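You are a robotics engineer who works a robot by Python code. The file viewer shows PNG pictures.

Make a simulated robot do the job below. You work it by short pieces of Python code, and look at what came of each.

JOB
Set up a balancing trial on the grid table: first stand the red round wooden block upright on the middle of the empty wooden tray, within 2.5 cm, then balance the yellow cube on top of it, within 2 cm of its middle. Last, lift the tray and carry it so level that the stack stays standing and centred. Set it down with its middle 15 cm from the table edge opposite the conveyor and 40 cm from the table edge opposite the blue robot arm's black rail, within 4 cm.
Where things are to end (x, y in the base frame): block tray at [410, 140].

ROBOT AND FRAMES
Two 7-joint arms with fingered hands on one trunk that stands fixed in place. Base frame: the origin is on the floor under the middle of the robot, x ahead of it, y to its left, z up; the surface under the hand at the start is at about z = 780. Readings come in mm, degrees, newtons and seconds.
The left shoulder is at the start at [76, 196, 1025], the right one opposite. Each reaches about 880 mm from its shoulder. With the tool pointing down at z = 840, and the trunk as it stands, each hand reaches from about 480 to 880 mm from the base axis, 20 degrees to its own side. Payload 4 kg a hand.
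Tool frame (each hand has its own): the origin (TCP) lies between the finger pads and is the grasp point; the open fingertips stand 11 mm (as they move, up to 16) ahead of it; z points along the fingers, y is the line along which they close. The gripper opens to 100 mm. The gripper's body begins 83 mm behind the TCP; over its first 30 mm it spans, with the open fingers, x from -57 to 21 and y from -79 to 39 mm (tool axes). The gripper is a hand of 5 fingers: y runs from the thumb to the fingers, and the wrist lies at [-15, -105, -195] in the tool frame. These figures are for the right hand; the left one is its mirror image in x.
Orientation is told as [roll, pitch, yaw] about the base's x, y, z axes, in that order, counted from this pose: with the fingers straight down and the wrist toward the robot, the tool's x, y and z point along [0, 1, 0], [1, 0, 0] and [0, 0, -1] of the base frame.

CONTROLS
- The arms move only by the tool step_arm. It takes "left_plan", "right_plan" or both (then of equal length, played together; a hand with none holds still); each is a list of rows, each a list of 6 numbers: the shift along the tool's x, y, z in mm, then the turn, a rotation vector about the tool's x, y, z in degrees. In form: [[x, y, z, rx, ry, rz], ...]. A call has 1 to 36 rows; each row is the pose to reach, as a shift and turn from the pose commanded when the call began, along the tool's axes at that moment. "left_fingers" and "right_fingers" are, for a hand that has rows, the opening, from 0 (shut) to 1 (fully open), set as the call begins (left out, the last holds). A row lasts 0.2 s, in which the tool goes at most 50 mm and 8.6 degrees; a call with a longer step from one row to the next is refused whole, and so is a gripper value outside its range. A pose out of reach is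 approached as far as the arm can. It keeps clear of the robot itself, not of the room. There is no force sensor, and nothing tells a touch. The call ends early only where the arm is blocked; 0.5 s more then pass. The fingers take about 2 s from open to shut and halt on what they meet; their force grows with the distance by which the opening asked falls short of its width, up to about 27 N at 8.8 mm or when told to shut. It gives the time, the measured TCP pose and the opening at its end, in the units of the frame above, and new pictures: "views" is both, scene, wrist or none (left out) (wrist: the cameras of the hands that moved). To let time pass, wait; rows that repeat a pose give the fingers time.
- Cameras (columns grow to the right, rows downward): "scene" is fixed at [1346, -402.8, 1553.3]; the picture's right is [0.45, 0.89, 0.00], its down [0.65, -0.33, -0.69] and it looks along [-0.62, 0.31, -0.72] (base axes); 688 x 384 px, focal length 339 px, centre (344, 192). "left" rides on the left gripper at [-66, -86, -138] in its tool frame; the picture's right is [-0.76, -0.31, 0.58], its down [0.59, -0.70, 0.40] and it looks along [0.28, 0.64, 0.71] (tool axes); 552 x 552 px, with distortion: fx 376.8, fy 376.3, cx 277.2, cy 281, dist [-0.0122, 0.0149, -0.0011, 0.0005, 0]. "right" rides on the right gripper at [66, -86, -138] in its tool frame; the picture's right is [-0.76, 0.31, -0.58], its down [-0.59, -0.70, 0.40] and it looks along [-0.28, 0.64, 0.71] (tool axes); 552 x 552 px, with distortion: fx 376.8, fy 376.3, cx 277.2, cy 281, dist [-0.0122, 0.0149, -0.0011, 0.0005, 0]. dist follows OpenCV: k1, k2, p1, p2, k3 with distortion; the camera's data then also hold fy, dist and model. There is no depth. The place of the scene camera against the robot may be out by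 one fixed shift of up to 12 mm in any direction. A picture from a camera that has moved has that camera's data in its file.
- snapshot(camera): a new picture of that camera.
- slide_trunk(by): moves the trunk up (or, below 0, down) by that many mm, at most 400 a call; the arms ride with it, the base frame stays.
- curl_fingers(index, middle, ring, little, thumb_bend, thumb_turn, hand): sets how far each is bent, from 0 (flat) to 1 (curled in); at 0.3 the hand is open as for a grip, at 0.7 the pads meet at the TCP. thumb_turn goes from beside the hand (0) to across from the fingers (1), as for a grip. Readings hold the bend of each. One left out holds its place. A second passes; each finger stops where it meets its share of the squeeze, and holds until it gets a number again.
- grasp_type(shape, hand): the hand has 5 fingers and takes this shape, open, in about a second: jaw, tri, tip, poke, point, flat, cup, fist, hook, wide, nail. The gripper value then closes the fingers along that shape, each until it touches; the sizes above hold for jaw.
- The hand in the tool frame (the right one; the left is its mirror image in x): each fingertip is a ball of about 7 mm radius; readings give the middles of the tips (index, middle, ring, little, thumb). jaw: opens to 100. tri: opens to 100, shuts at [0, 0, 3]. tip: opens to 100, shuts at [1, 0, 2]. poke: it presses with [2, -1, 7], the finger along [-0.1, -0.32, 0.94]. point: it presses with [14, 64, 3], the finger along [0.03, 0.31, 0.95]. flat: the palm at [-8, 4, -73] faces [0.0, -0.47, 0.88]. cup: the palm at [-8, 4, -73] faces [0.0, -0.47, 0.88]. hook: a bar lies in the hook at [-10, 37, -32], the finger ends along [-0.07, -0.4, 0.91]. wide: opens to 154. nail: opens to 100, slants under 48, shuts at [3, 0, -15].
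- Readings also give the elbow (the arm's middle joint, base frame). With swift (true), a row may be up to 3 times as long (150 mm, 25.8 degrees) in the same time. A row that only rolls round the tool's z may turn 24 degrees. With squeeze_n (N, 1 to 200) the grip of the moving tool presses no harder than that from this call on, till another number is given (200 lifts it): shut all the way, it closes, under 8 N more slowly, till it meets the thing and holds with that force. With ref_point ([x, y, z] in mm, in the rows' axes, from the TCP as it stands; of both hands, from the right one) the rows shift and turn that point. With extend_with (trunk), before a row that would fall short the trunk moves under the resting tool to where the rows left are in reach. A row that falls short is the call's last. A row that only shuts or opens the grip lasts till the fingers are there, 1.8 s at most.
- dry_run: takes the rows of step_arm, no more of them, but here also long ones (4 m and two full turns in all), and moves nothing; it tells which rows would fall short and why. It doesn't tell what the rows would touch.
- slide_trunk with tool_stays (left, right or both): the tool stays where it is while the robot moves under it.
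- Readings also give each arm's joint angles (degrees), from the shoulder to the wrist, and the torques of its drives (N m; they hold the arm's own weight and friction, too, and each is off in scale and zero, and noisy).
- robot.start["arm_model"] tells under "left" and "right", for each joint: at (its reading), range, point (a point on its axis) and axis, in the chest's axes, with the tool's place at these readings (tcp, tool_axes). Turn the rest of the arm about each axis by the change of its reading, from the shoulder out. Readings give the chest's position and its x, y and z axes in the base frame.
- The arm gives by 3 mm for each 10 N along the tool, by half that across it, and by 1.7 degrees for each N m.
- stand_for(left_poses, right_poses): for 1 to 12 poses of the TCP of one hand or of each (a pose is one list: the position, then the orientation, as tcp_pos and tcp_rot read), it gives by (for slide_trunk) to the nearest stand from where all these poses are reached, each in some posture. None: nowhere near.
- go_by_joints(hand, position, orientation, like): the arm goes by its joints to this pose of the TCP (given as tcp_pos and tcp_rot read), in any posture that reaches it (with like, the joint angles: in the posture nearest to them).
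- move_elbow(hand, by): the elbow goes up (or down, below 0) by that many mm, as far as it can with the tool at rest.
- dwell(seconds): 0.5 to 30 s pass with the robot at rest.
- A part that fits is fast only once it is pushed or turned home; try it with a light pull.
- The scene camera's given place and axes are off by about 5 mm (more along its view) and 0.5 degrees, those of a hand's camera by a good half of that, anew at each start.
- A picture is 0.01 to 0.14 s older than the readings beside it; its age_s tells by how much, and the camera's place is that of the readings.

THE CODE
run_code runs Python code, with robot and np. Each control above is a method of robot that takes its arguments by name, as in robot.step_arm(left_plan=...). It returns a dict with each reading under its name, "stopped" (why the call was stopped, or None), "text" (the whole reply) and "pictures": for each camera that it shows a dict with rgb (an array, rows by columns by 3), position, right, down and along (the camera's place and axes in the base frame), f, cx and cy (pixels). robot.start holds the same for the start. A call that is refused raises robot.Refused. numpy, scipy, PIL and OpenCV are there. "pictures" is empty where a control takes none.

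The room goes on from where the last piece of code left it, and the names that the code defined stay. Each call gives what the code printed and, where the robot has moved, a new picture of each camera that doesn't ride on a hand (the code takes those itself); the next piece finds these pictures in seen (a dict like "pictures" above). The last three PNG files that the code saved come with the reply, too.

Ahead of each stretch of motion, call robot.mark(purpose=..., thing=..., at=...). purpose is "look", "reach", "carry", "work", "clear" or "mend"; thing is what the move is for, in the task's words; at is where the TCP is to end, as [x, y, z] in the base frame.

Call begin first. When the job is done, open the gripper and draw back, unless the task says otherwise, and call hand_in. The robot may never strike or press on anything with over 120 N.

Request:
begin()

```text
The code runs in /workdir/runs/start0.
time: 0.0
left_tcp_pos: [595.3, 221.2, 1045.9]
left_tcp_rot: [-0.1, -0.1, -0.1]
left_grip_width: 99.9
left_shape: jaw
left_bend: [0.3, 0.3, 0.3, 0.3, 0.3, 0.98]
left_fingertips: [[-6.0, 55.1, 0.5], [10.0, 57.9, 3.2], [27.5, 57.9, 0.7], [43.2, 54.0, -21.5], [0.0, -57.9, 3.2]]
left_joint angles: [89.8, 36.9, -32.6, 100.5, 54.5, -115.2, 36.1]
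left_joint torques: [16.83, 2.02, 2.88, 2.17, -0.59, 0.72, 0.0]
left_elbow: [360.2, 386.9, 997.2]
right_tcp_pos: [564.5, -266.8, 1015.6]
right_tcp_rot: [0.0, 0.0, 0.0]
right_grip_width: 99.9
right_shape: jaw
right_bend: [0.3, 0.3, 0.3, 0.3, 0.3, 0.98]
right_fingertips: [[5.5, 54.5, 0.4], [-11.0, 56.8, 3.9], [-27.4, 56.5, 0.2], [-43.1, 52.2, -21.6], [0.0, -58.7, 3.0]]
right_joint angles: [80.5, 43.9, -24.8, 108.8, 56.7, -115.2, 34.2]
right_joint torques: [14.67, 2.92, 5.13, -0.06, -0.51, 0.82, 0.14]
right_elbow: [326.4, -424.4, 961.9]
trunk travel left (down, up): [-225.0, 522.0]
chest position: [57.4, -0.6, 1028.3]
chest axes: [[0.9819, -0.0003, -0.1895], [0.0003, 1.0, 0.0], [0.1895, -0.0001, 0.9819]]
at 0 s; pictures: scene
```

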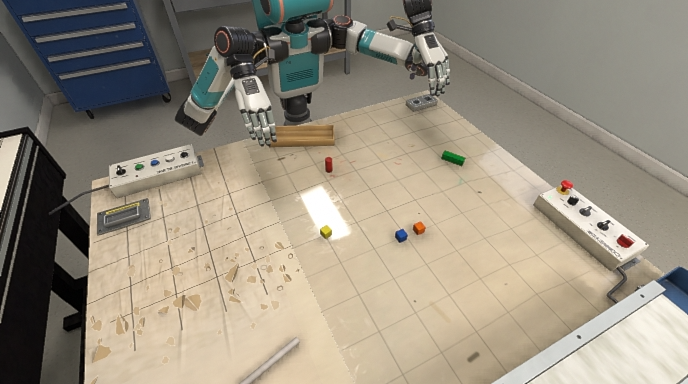

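```python
from PIL import Image
import cv2, json
print({k:v for k,v in robot.start.items() if k not in('pictures','text')})
P={}
for c in ['scene','left','right']:
    r=robot.snapshot(camera=c)
    p=r['pictures'][c]; P[c]=p
    print(c,{k:v for k,v in p.items() if k!='rgb'})
    im=Image.fromarray(p['rgb'])
    if c=='scene': im=im.resize((im.width*2,im.height*2),Image.LANCZOS)
    im.save(f'{c}0.png')
```

```text
{'stopped': None, 'time': 0.0, 'left_tcp_pos': [595.3, 221.2, 1045.9], 'left_tcp_rot': [-0.1, -0.1, -0.1], 'left_grip_width': 99.9, 'left_shape': 'jaw', 'left_bend': [0.3, 0.3, 0.3, 0.3, 0.3, 0.98], 'left_fingertips': [[-6.0, 55.1, 0.5], [10.0, 57.9, 3.2], [27.5, 57.9, 0.7], [43.2, 54.0, -21.5], [0.0, -57.9, 3.2]], 'left_joint angles': [89.8, 36.9, -32.6, 100.5, 54.5, -115.2, 36.1], 'left_joint torques': [16.83, 2.02, 2.88, 2.17, -0.59, 0.72, 0.0], 'left_elbow': [360.2, 386.9, 997.2], 'right_tcp_pos': [564.5, -266.8, 1015.6], 'right_tcp_rot': [0.0, 0.0, 0.0], 'right_grip_width': 99.9, 'right_shape': 'jaw', 'right_bend': [0.3, 0.3, 0.3, 0.3, 0.3, 0.98], 'right_fingertips': [[5.5, 54.5, 0.4], [-11.0, 56.8, 3.9], [-27.4, 56.5, 0.2], [-43.1, 52.2, -21.6], [0.0, -58.7, 3.0]], 'right_joint angles': [80.5, 43.9, -24.8, 108.8, 56.7, -115.2, 34.2], 'right_joint torques': [14.67, 2.92, 5.13, -0.06, -0.51, 0.82, 0.14], 'right_elbow': [326.4, -424.4, 961.9], 'trunk travel left (down, up)': [-225.0, 522.0], 'chest position': [57.4, -0.6, 1028.3], 'chest axes': [[0.9819, -0.0003, -0.1895], [0.0003, 1.0, 0.0], [0.1895, -0.0001, 0.9819]], 'arm_model': {'left': {'at': [89.82, 36.92, -32.58, 100.5, 54.45, -115.17, 36.05], 'range': [[-66.0, 170.0], [-23.0, 147.0], [-147.0, 147.0], [2.0, 144.0], [-164.0, 164.0], [-115.0, 115.0], [-172.0, 172.0]], 'point': [[19.5, 125.2, 0.2], [19.5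, 196.2, 0.2], [101.8, 258.1, 0.0], [303.7, 389.3, 25.1], [347.2, 350.9, 113.7], [384.8, 236.1, 292.1], [425.6, 236.1, 255.2]], 'axis': [[0.0, -1.0, 0.0], [0.0027, 0.0, 1.0], [-0.7995, -0.6007, 0.0021], [0.5048, -0.6737, -0.5398], [-0.1746, 0.5327, -0.8281], [-0.3944, -0.8084, -0.4369], [-0.7423, 0.0, 0.6701]], 'slides': [False, False, False, False, False, False, False], 'tcp': [525.0, 221.1, 120.6], 'tool_axes': [[0.0001, 1.0, 0.0001], [0.9819, -0.0001, 0.1896], [0.1896, 0.0, -0.9819]]}, 'right': {'at': [80.46, 43.92, -24.85, 108.77, 56.72, -115.17, 34.24], 'range': [[-66.0, 170.0], [-23.0, 147.0], [-147.0, 147.0], [2.0, 144.0], [-164.0, 164.0], [-115.0, 115.0], [-172.0, 172.0]], 'point': [[19.5, -125.2, 0.2], [19.5, -196.2, 0.2], [92.6, -267.6, -12.0], [276.6, -425.0, -14.9], [320.1, -390.4, 75.2], [360.1, -280.6, 256.1], [401.0, -280.6, 219.3]], 'axis': [[0.0, -1.0, 0.0], [-0.1653, 0.0, -0.9862], [0.7104, -0.6937, -0.1191], [-0.5513, -0.6536, 0.5185], [0.1857, 0.5098, 0.84], [0.3774, -0.8263, 0.418], [0.7422, -0.0001, -0.6702]], 'slides': [False, False, False, False, False, False, False], 'tcp': [500.3, -265.6, 84.6], 'tool_axes': [[-0.0004, 1.0, -0.0006], [0.9819, 0.0005, 0.1894], [0.1894, -0.0005, -0.9819]]}}}
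scene {'position': array([1346. , -402.8, 1553.3]), 'right': array([0.4497, 0.8932, 0.    ]), 'down': array([ 0.6462, -0.3254, -0.6903]), 'along': array([-0.6166,  0.3104, -0.7235]), 'f': 338.8, 'cx': 344.0, 'cy': 192.0, 'age_s': 0.036}
left {'position': array([ 510.4,  156.4, 1184.5]), 'right': array([-0.3061, -0.757 , -0.5772]), 'down': array([-0.7032,  0.5885, -0.399 ]), 'along': array([ 0.6418,  0.2838, -0.7124]), 'f': 376.8, 'cx': 277.2, 'cy': 281.0, 'fy': 376.3, 'dist': array([-0.0122,  0.0149, -0.0011,  0.0005,  0.    ]), 'model': 'radial', 'age_s': 0.015}
right {'position': array([ 479.2, -198.3, 1153.6]), 'right': array([ 0.307 , -0.7573,  0.5763]), 'down': array([-0.7045, -0.5879, -0.3973]), 'along': array([ 0.6398, -0.2841, -0.714 ]), 'f': 376.8, 'cx': 277.2, 'cy': 281.0, 'fy': 376.3, 'dist': array([-0.0122,  0.0149, -0.0011,  0.0005,  0.    ]), 'model': 'radial', 'age_s': 0.044}
at 0 s; pictures: scene0.png, left0.png, right0.png
```

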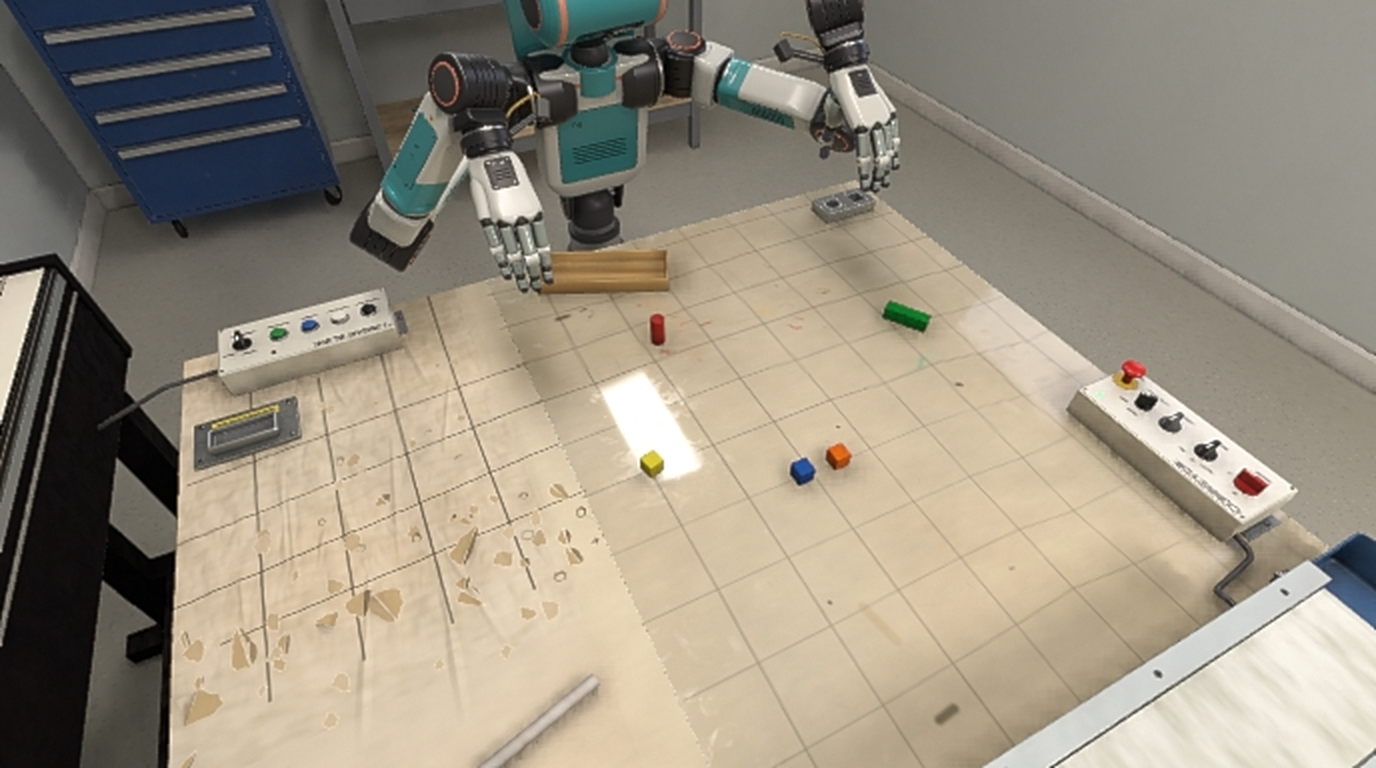

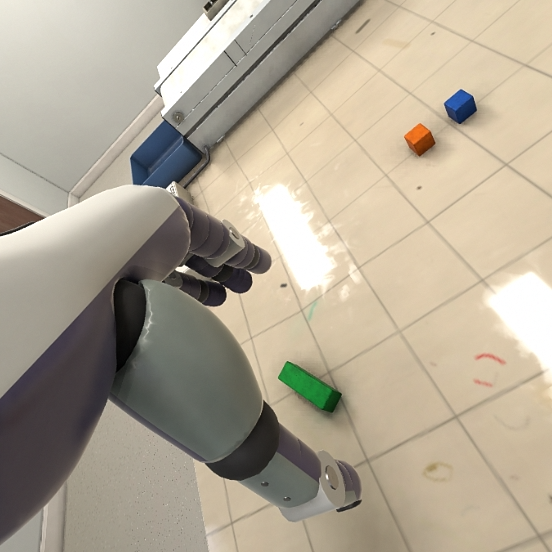

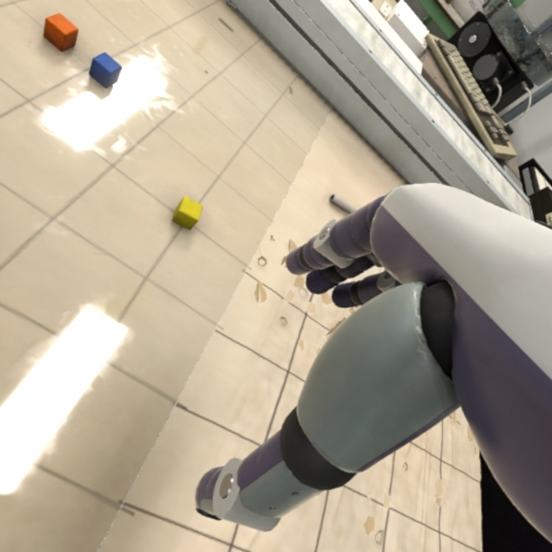

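```python
def crop(p,x0,y0,x1,y1,s,name):
    im=Image.fromarray(p['rgb'] if isinstance(p,dict) else p).crop((x0,y0,x1,y1)).resize(((x1-x0)*s,(y1-y0)*s),Image.BICUBIC)
    im.save(name)
def ray(p,u,v):
    if 'dist' in p:
        K=np.array([[p['f'],0,p['cx']],[0,p['fy'],p['cy']],[0,0,1]])
        x,y=cv2.undistortPoints(np.array([[[u,v]]],float),K,np.array(p['dist']))[0,0]
    else:
        x=(u-p['cx'])/p['f'];y=(v-p['cy'])/p['f']
    d=p['along']+x*p['right']+y*p['down']
    return np.array(p['position']),d/np.linalg.norm(d)
def onz(p,u,v,z):
    o,d=ray(p,u,v); return o+d*(z-o[2])/d[2]
def proj(p,X):
    X=np.atleast_2d(X)-p['position']
    x=X@p['right']/(X@p['along']);y=X@p['down']/(X@p['along'])
    if 'dist' in p:
        k1,k2,p1,p2,k3=p['dist'];r2=x*x+y*y
        g=1+k1*r2+k2*r2**2+k3*r2**3
        x,y=x*g+2*p1*x*y+p2*(r2+2*x*x),y*g+p1*(r2+2*y*y)+2*p2*x*y
    return np.c_[p['cx']+p['f']*x,p['cy']+p.get('fy',p['f'])*y]
def tri(rays):
    A=np.zeros((3,3));b=np.zeros(3)
    for o,d in rays:
        M=np.eye(3)-np.outer(d,d);A+=M;b+=M@o
    X=np.linalg.solve(A,b)
    return X,[round(float(np.linalg.norm(np.cross(X-o,d))),1) for o,d in rays]
np.set_printoptions(precision=1,suppress=True,linewidth=160)
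S=[robot.snapshot(camera='scene')['pictures']['scene']['rgb'].astype(float) for i in range(6)]
Sm=np.mean(S,0).astype(np.uint8)
crop(Sm,250,110,350,185,12,'a.png')
crop(Sm,310,210,440,250,10,'b.png')
crop(P['right'],160,185,220,245,12,'c.png')
```

```text
at 0 s; pictures: a.png, b.png, c.png
```

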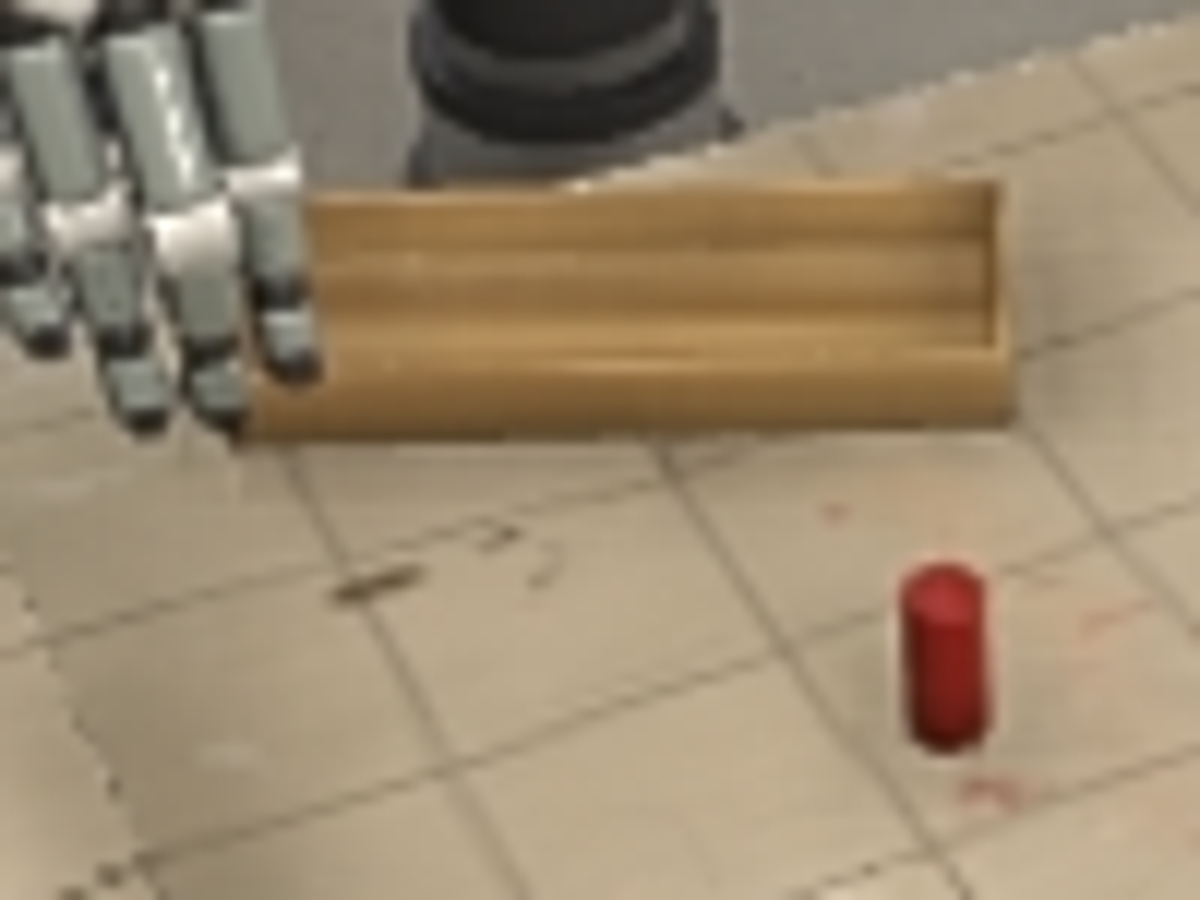

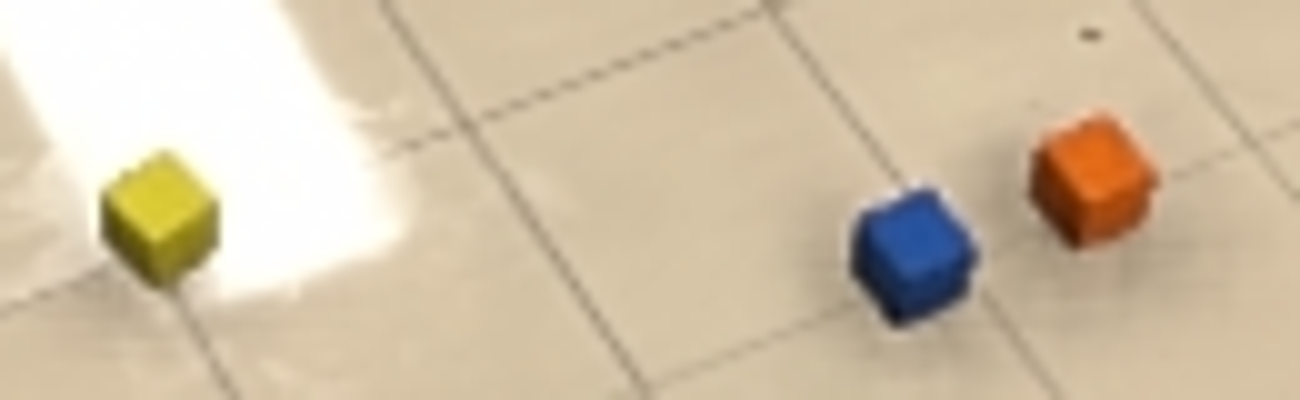

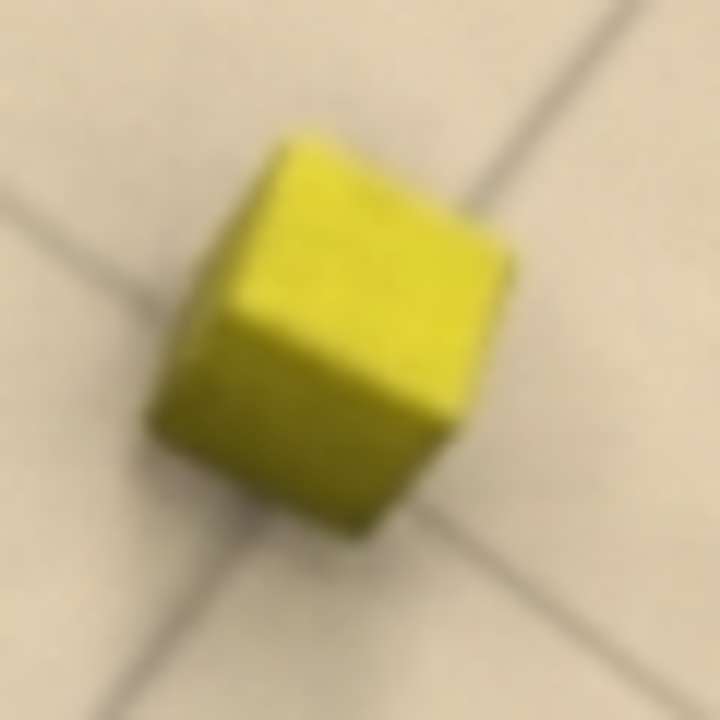

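```python
sc=P['scene']
crop(P['right'],30,5,140,100,8,'a.png')
crop(P['left'],395,75,495,165,8,'b.png')
def A(X,Y): return (250+X/12,110+Y/12)
def B(X,Y): return (310+X/10,210+Y/10)
def C(X,Y): return (160+X/12,185+Y/12)
print('yellow top centre', tri([ray(sc,*B(160,195)),ray(P['right'],*C(372,276))]))
for z in (780,):
    print('yellow bottom front',onz(sc,*B(163,290),z))
    for q in [(143,425),(360,545)]: print(onz(P['right'],*C(*q),z))
    for q in [(298,128),(517,252),(457,425),(228,303)]: print('top',onz(P['right'],*C(*q),z+25))
    for q in [(165,150),(219,203),(155,240),(101,195)]: print('top sc',onz(sc,*B(*q),z+25))
    print('red bottom',onz(sc,*A(948,725),z))
    for h in (50,55,60): print('red top',h,onz(sc,*A(944,593),z+h))
    print('tray bottom front',onz(sc,*A(240,443),z),onz(sc,*A(1015,425),z))
    for h in (25,30,35,40): print('tray top',h,onz(sc,*A(1013,352),z+h),onz(sc,*A(1002,180),z+h),onz(sc,*A(305,198),z+h))
    print('table edge',onz(sc,*A(580,187),z),onz(sc,*A(1190,20),z), onz(sc,184/2,361/2,z),onz(sc,862/2,181/2,z),onz(sc,1100/2,370/2,z))
```

```text
yellow top centre (array([ 807.9, -192.6,  797.1]), [4.2, 4.2])
yellow bottom front [ 826.4 -196.5  780. ]
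[ 786.5 -188.   780. ]
[ 791.3 -212.2  780. ]
top [ 809.1 -182.3  805. ]
top [ 814.5 -206.6  805. ]
top [ 790.5 -212.   805. ]
top [ 784.8 -187.7  805. ]
top sc [ 800.1 -182.7  805. ]
top sc [ 823.6 -177.1  805. ]
top sc [ 827.1 -198.1  805. ]
top sc [ 806.4 -205.1  805. ]
red bottom [574.8 -71.  780. ]
red top 50 [576.5 -71.2 830. ]
red top 55 [581.8 -73.5 835. ]
red top 60 [587.1 -75.8 840. ]
tray bottom front [ 365.6 -208.6  780. ] [462.8   3.6 780. ]
tray top 25 [459.8   4.9 805. ] [379.3  39.6 805. ] [ 290.1 -158.7  805. ]
tray top 30 [465.7   2.2 810. ] [385.7  36.7 810. ] [ 297.2 -160.3  810. ]
tray top 35 [471.6  -0.6 815. ] [392.2  33.7 815. ] [ 304.2 -161.9  815. ]
tray top 40 [477.5  -3.3 820. ] [398.7  30.8 820. ] [ 311.3 -163.6  820. ]
table edge [289.1 -69.1 780. ] [292.1 151.4 780. ] [ 271.2 -781.6  780. ] [306.3 550.9 780. ] [957.3 535.1 780. ]
at 0 s; pictures: a.png, b.png
```

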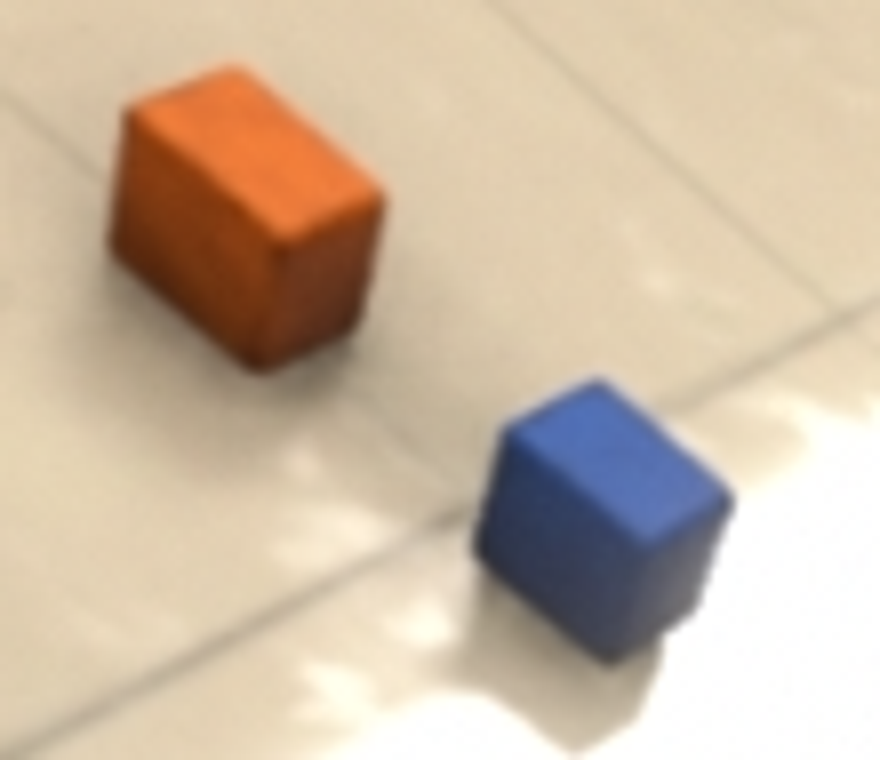

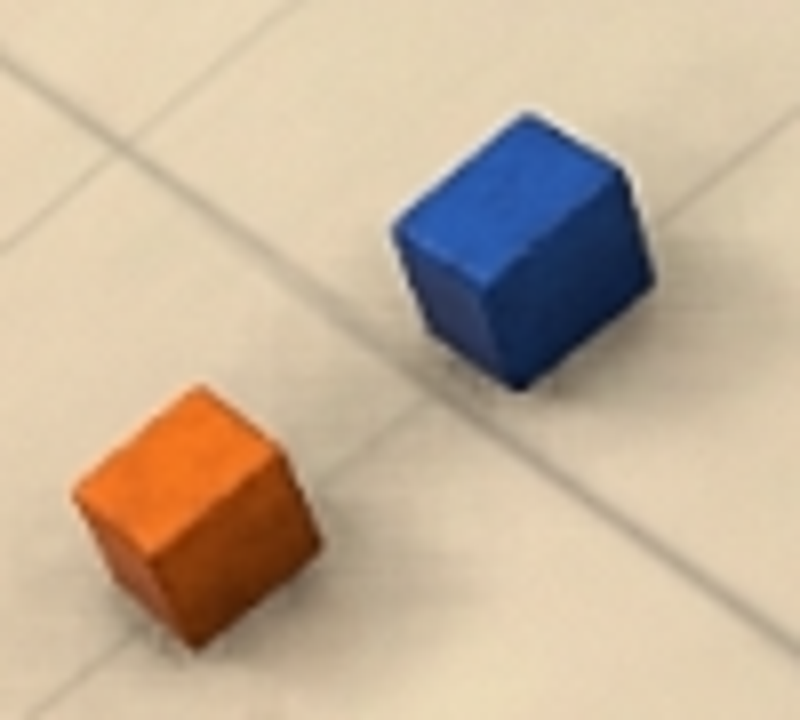

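```python
L=P['left'];R=P['right']
def Rr(X,Y): return (30+X/8-.5,5+Y/8-.5)
def Ll(X,Y): return (395+X/8-.5,75+Y/8-.5)
o_r=Rr(255,152); b_r=Rr(620,460); o_l=Ll(178,472); b_l=Ll(510,200)
o_s=B(1095,160); b_s=B(913,232)
for n,l,r,s in (('or',o_l,o_r,o_s),('bl',b_l,b_r,b_s)):
    print(n,tri([ray(L,*l),ray(R,*r)]),onz(L,*l,805),onz(R,*r,805),onz(sc,*s,805))
def ortho(p,x0,x1,y0,y1,z=780,s=1.0,rgb=None):
    # picture: up = +x, left = +y
    xs=np.arange(x1,x0,-1/s);ys=np.arange(y1,y0,-1/s)
    X,Y=np.meshgrid(xs,ys,indexing='ij')
    W=np.c_[X.ravel(),Y.ravel(),np.full(X.size,z)]
    uv=proj(p,W); front=((W-p['position'])@p['along'])>10
    if 'dist' not in p: uv=uv-0.5
    uv[~front]=-10
    im=cv2.remap(p['rgb'] if rgb is None else rgb,uv[:,0].reshape(X.shape).astype(np.float32),uv[:,1].reshape(X.shape).astype(np.float32),cv2.INTER_CUBIC)
    return im
def ticks(im,x0,x1,y0,y1,s=1.0,step=100):
    im=im.copy()
    for x in range(int(np.ceil(x0/step))*step,int(x1),step):
        for y in range(int(np.ceil(y0/step))*step,int(y1),step):
            cv2.drawMarker(im,(int(round((y1-y)*s)),int(round((x1-x)*s))),(255,0,255),cv2.MARKER_CROSS,7,1)
        cv2.putText(im,str(x),(2,int((x1-x)*s)),0,0.4,(255,0,0),1)
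    for y in range(int(np.ceil(y0/step))*step,int(y1),step):
        cv2.putText(im,str(y),(int((y1-y)*s),12),0,0.4,(255,0,0),1)
    return im
bx=(200,1200,-500,650)
for n,p,rgb in (('a',sc,Sm),('b',L,None),('c',R,None)):
    Image.fromarray(ticks(ortho(p,*bx,rgb=rgb),*bx)).save(n+'.png')
```

```text
or (array([899.3,  46.3, 811.1]), [0.8, 0.8]) [906.8  44.3 805. ] [905.5  50.4 805. ] [919.8  47.2 805. ]
bl (array([899.6, -13.6, 811.4]), [0.7, 0.7]) [907.2 -16.8 805. ] [906.3 -10.3 805. ] [917.9 -11.8 805. ]
at 0 s; pictures: a.png, b.png, c.png
```

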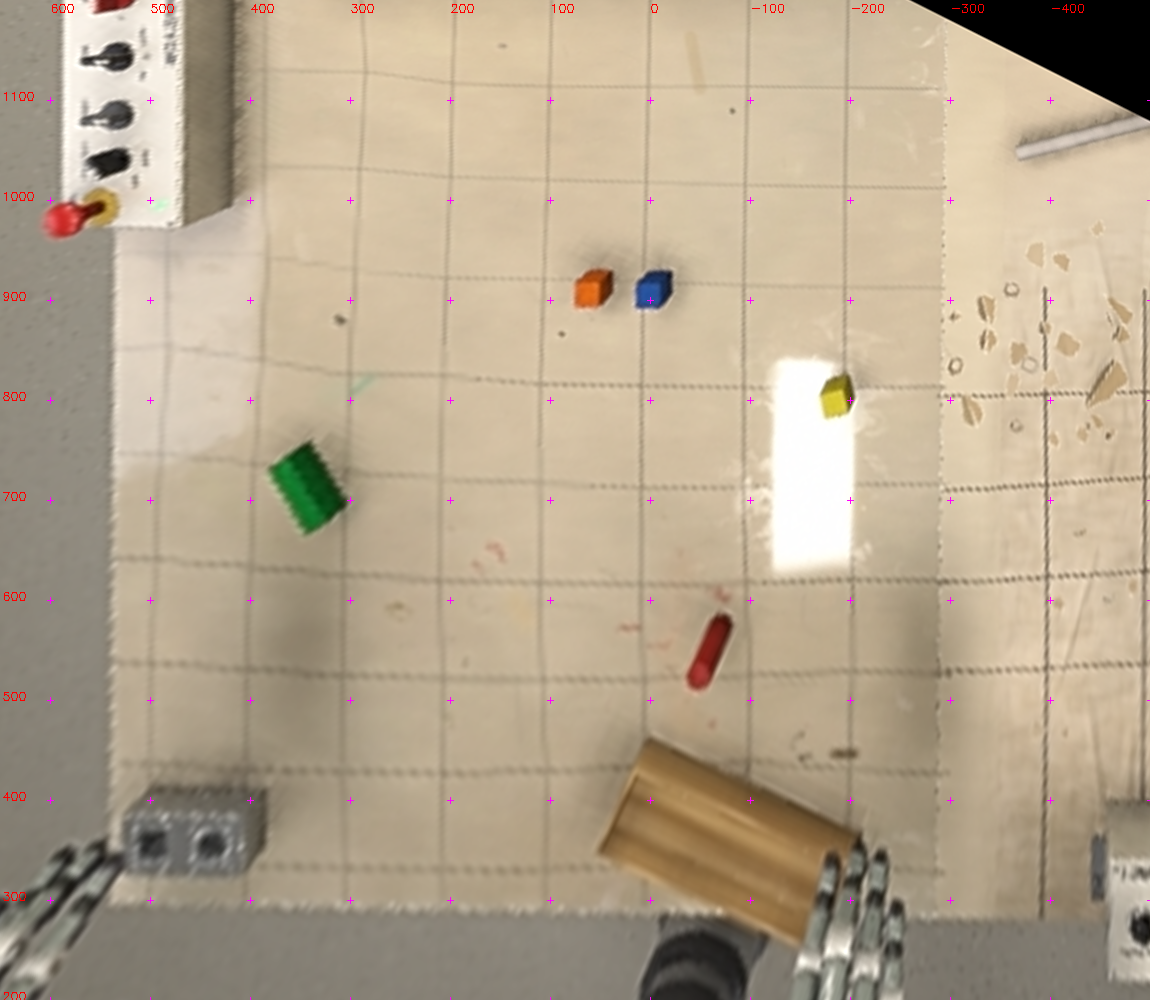

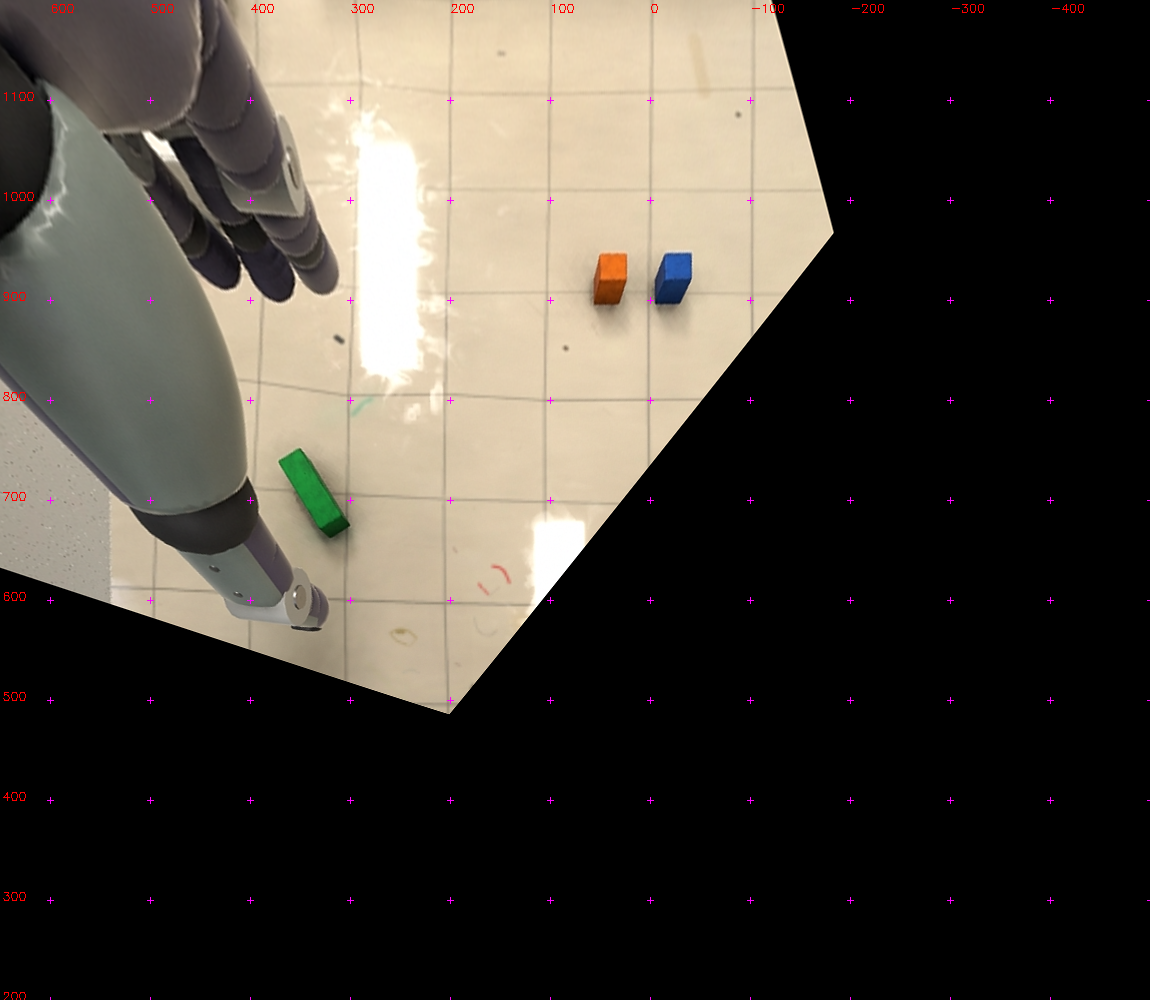

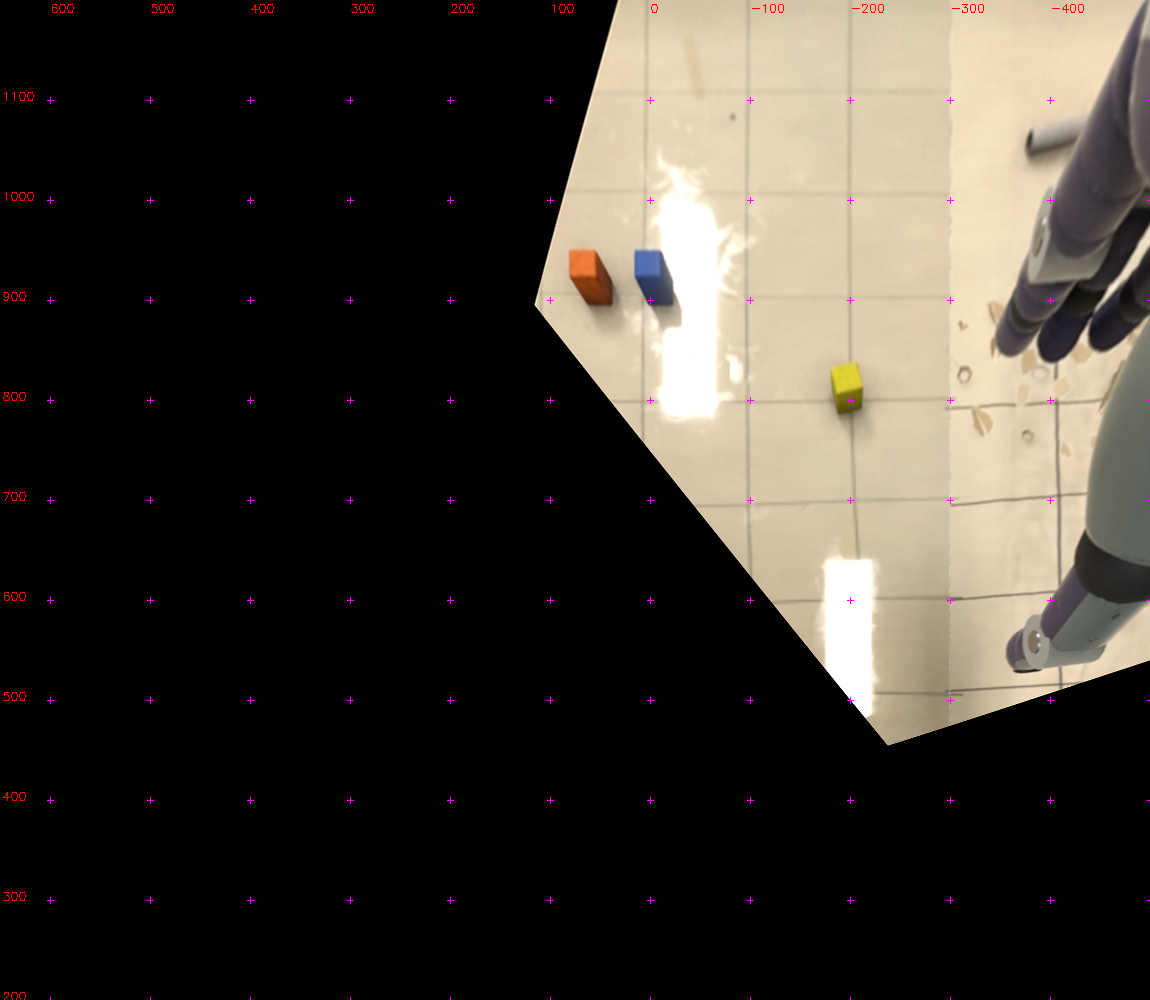

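```python
from scipy.spatial.transform import Rotation as Rot
from scipy.optimize import least_squares
scm=dict(sc);scm['rgb']=Sm
def hp(im):
    g=im.astype(np.float32).mean(2)
    return np.clip(cv2.GaussianBlur(g,(0,0),1.5)-cv2.medianBlur(g.astype(np.uint8),21).astype(np.float32),-25,0)
O={n:hp(ortho(p,*bx)) for n,p in (('s',scm),('l',L),('r',R))}
def w2o(x,y): return int(round(bx[3]-y)),int(round(bx[1]-x))
def match(n,x,y,h=24,sr=32):
    c,r=w2o(x,y)
    T=O[n][r-h:r+h+1,c-h:c+h+1]; I=O['s'][r-h-sr:r+h+sr+1,c-h-sr:c+h+sr+1]
    M=cv2.matchTemplate(I,T,cv2.TM_CCOEFF_NORMED);_,mx,_,loc=cv2.minMaxLoc(M)
    return x-(loc[1]-sr),y-(loc[0]-sr),mx
ptsL=[(1110,200),(1108,100),(1110,0),(1110,-100),(1010,100),(1010,0),(1010,-100),(908,103),(800,104),(800,2),(701,204),(598,204),(600,304),(861,311),(852,84),(565,247),(908,-100),(1085,-88)]
ptsR=[(1108,3),(1108,-98),(1108,-200),(1007,-98),(1005,-200),(903,-98),(903,-200),(800,-98),(695,-98),(698,-205),(1083,-83),(826,-314),(765,-377),(700,-300),(600,-300),(508,-300),(795,-300)]
obs=[]
for n,pts,p in (('l',ptsL,L),('r',ptsR,R)):
    for x,y in pts:
        xs,ys,m=match(n,x,y); print(n,x,y,xs-x,ys-y,round(m,2))
        if m>0.55: obs.append((n,proj(p,[x,y,780])[0],proj(sc,[xs,ys,780])[0]))
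```

```text
l 1110 200 10 -2 0.98
l 1108 100 8 0 0.97
l 1110 0 5 3 0.99
l 1110 -100 3 6 0.98
l 1010 100 10 2 0.97
l 1010 0 8 4 0.99
l 1010 -100 6 7 0.99
l 908 103 13 3 0.97
l 800 104 16 4 0.96
l 800 2 14 7 0.97
l 701 204 20 3 0.86
l 598 204 23 5 0.9
l 600 304 25 2 0.75
l 861 311 19 -1 0.89
l 852 84 14 4 0.97
l 565 247 25 4 0.94
l 908 -100 9 8 0.89
l 1085 -88 4 6 0.98
r 1108 3 6 -2 0.97
r 1108 -98 5 1 0.96
r 1108 -200 4 3 0.96
r 1007 -98 8 2 0.95
r 1005 -200 7 4 0.98
r 903 -98 12 3 0.88
r 903 -200 10 5 0.98
r 800 -98 14 4 0.86
r 695 -98 18 5 0.7
r 698 -205 16 -32 0.49
r 1083 -83 6 1 0.96
r 826 -314 10 9 0.85
r 765 -377 9 12 0.82
r 700 -300 15 7 0.92
r 600 -300 17 11 0.95
r 508 -300 19 9 0.86
r 795 -300 12 10 0.9
at 0 s; pictures: none, as the robot has not moved
```

```python
def corr(p,d):
    q=dict(p);Rm=Rot.from_rotvec(np.radians(d[3:6])).as_matrix()
    Aa=np.c_[p['right'],p['down'],p['along']]
    q['position']=p['position']+Aa@d[:3]
    Bm=Aa@Rm
    q['right'],q['down'],q['along']=Bm.T
    return q
def res(v):
    cs,cl,cr=corr(sc,v[:6]),corr(L,v[6:12]),corr(R,v[12:18]);z=780+v[18]
    out=[]
    for n,uv,us in obs:
        a=onz(cl if n=='l' else cr,*uv,z);b=onz(cs,*us,z)
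        out+=list((a-b)[:2]/1.0)
    out+=list(v[:3]/9)+list(v[3:6]/0.4)+list(v[6:9]/2.5)+list(v[9:12]/0.3)+list(v[12:15]/2.5)+list(v[15:18]/0.3)+[v[18]/3]
    return np.array(out)
s=least_squares(res,np.zeros(19),loss='soft_l1');v=s.x
print(np.round(v,2).tolist());print(np.std(res(v)[:-19]))
cs=corr(scm,v[:6]);dL=v[6:12];dR=v[12:18];zt=780+v[18]
cl,cr=corr(L,dL),corr(R,dR)
print('table edge',onz(cs,*A(580,187),zt),onz(cs,*A(1190,20),zt), onz(cs,184/2,361/2,zt),onz(cs,862/2,181/2,zt),onz(cs,1100/2,370/2,zt))
print('yellow top centre', tri([ray(cs,*B(160,195)),ray(cr,*C(372-6,276-6))]))
for n,l,r,s_ in (('or',o_l,o_r,o_s),('bl',b_l,b_r,b_s)): print(n,tri([ray(cl,*l),ray(cr,*r),ray(cs,*s_)]))
print('red bottom',onz(cs,*A(948,725),zt))
for h in (45,50,55,60): print('red top',h,onz(cs,*A(944,593),zt+h))
print('tray bottom front',onz(cs,*A(240,443),zt),onz(cs,*A(1015,425),zt))
for h in (20,25,30,35): print('tray top',h,onz(cs,*A(1013,352),zt+h),onz(cs,*A(1002,180),zt+h),onz(cs,*A(305,198),zt+h))
# check with the fingertips
def toolR(rpy): return Rot.from_euler('xyz',rpy,degrees=True).as_matrix()@np.array([[0,1,0],[1,0,0],[0,0,-1.]]).T
st=robot.start
im=np.array(Image.fromarray(Sm).resize((688*6,384*6),Image.BICUBIC))
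for h in ('left','right'):
    T=np.array(st[h+'_fingertips'])@toolR(st[h+'_tcp_rot']).T+st[h+'_tcp_pos']
    for u,w in proj(cs,T): cv2.circle(im,(int(u*6),int(w*6)),3,(255,0,0),-1)
    for u,w in proj(sc,T): cv2.circle(im,(int(u*6),int(w*6)),2,(0,0,255),-1)
crop(im,230*6,100*6,300*6,160*6,2,'a.png');crop(im,405*6,55*6,475*6,115*6,2,'b.png')
```

```text
[-7.62, -7.34, -4.48, 0.27, -0.36, -0.47, -0.11, 1.28, 0.36, -0.04, 0.02, 0.44, 0.09, 0.09, 1.6, -0.16, -0.17, 0.01, 1.78]
0.6353192742583788
table edge [261.6 -78.7 781.8] [261.4 145.6 781.8] [ 253.9 -800.8  781.8] [270.  553.1 781.8] [933.7 540.8 781.8]
yellow top centre (array([ 796.2, -196.5,  805.9]), [0.3, 0.3])
or (array([900.7,  46.3, 806.1]), [0.3, 1.0, 0.8])
bl (array([900. , -14. , 806.9]), [0.2, 0.9, 0.8])
red bottom [552.7 -78.  781.8]
red top 45 [548.5 -75.8 826.8]
red top 50 [553.8 -78.1 831.8]
red top 55 [559.2 -80.3 836.8]
red top 60 [564.6 -82.6 841.8]
tray bottom front [ 341.6 -219.6  781.8] [437.6  -3.3 781.8]
tray top 20 [428.2   0.8 801.8] [345.1  35.7 801.8] [ 256.5 -168.   801.8]
tray top 25 [434.2  -1.9 806.8] [351.6  32.8 806.8] [ 263.6 -169.6  806.8]
tray top 30 [440.2  -4.6 811.8] [358.2  29.9 811.8] [ 270.7 -171.2  811.8]
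tray top 35 [446.2  -7.2 816.8] [364.7  27.  816.8] [ 277.9 -172.7  816.8]
at 0 s; pictures: a.png, b.png
```

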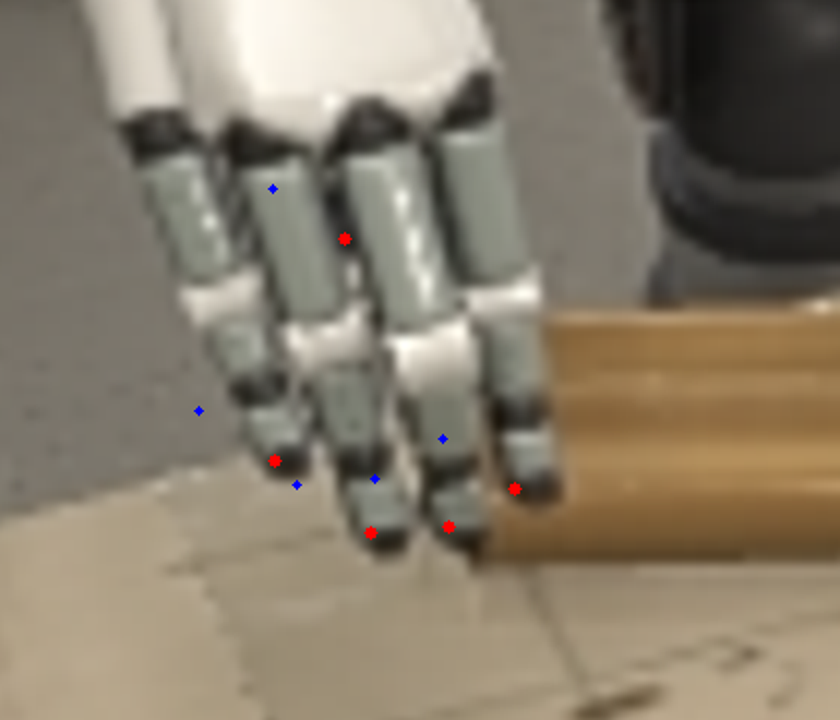

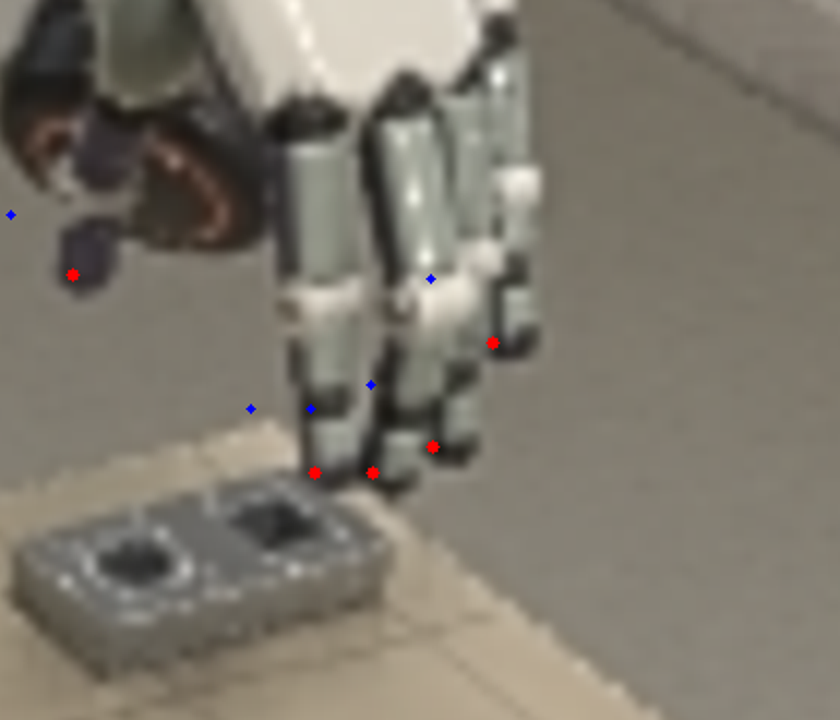

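```python
tipobs=[]
for h,org,pts in (('right',(230,100),[(530,480),(460,525),(382,528),(282,455)]),('left',(405,55),[(330,465),(392,468),(450,440),(510,335),(85,268)])):
    T=np.array(st[h+'_fingertips'])@toolR(st[h+'_tcp_rot']).T+st[h+'_tcp_pos']
    for X,q in zip(T,pts): tipobs.append((X,np.array(org)+np.array(q)/12))
def res2(v):
    c=corr(sc,v[:6])
    return np.r_[res(v),np.concatenate([(proj(c,X)[0]-q)/0.8 for X,q in tipobs])]
v=least_squares(res2,v,loss='soft_l1').x
print(np.round(v,2).tolist())
cs=corr(scm,v[:6]);dL=v[6:12];dR=v[12:18];zt=780+v[18]
cl,cr=corr(L,dL),corr(R,dR)
print('yellow top centre', tri([ray(cs,*B(160,195)),ray(cr,*C(372-6,276-6))]))
print('red',onz(cs,*A(948,725),zt),onz(cs,*A(944,593),zt+50))
print('tray bottom front',onz(cs,*A(240,443),zt),onz(cs,*A(1015,425),zt))
for h in (25,28,30): print('tray top',h,onz(cs,*A(1013,352),zt+h),onz(cs,*A(1002,180),zt+h),onz(cs,*A(305,198),zt+h))
def sf(**k):
    try:
        r=robot.stand_for(**k); return r['text'] if isinstance(r,dict) else r
    except Exception as e: return repr(e)
for yaw in (-24,0,20,45,66,90):
    print(yaw,'R tray',sf(right_poses=[[348,-93,822,0,0,yaw]]))
for yaw in (0,-24,-60,-90,-114):
    print(yaw,'L tray',sf(left_poses=[[348,-93,822,0,0,yaw]]))
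```

```text
[-11.82, -5.98, -0.93, 0.31, -0.29, -0.48, 2.42, 0.51, 0.06, -0.02, 0.11, 0.46, 0.45, 1.68, 2.95, -0.22, -0.12, 0.01, 1.39]
yellow top centre (array([ 794.9, -198.8,  805.4]), [0.3, 0.3])
red [552.1 -80.5 781.4] [553.5 -80.7 831.4]
tray bottom front [ 341.8 -221.5  781.4] [437.3  -5.9 781.4]
tray top 25 [434.   -4.5 806.4] [351.6  30.2 806.4] [ 264.1 -171.6  806.4]
tray top 28 [437.6  -6.1 809.4] [355.6  28.4 809.4] [ 268.4 -172.6  809.4]
tray top 30 [440.   -7.2 811.4] [358.2  27.2 811.4] [ 271.2 -173.2  811.4]
-24 R tray by: 200.0
0 R tray by: 200.0
20 R tray by: 200.0
45 R tray by: 200.0
66 R tray by: 100.0
90 R tray by: 0.0
0 L tray by: 0.0
-24 L tray by: 0.0
-60 L tray by: 0.0
-90 L tray by: 0.0
-114 L tray by: 0.0
at 0 s; pictures: scene
```

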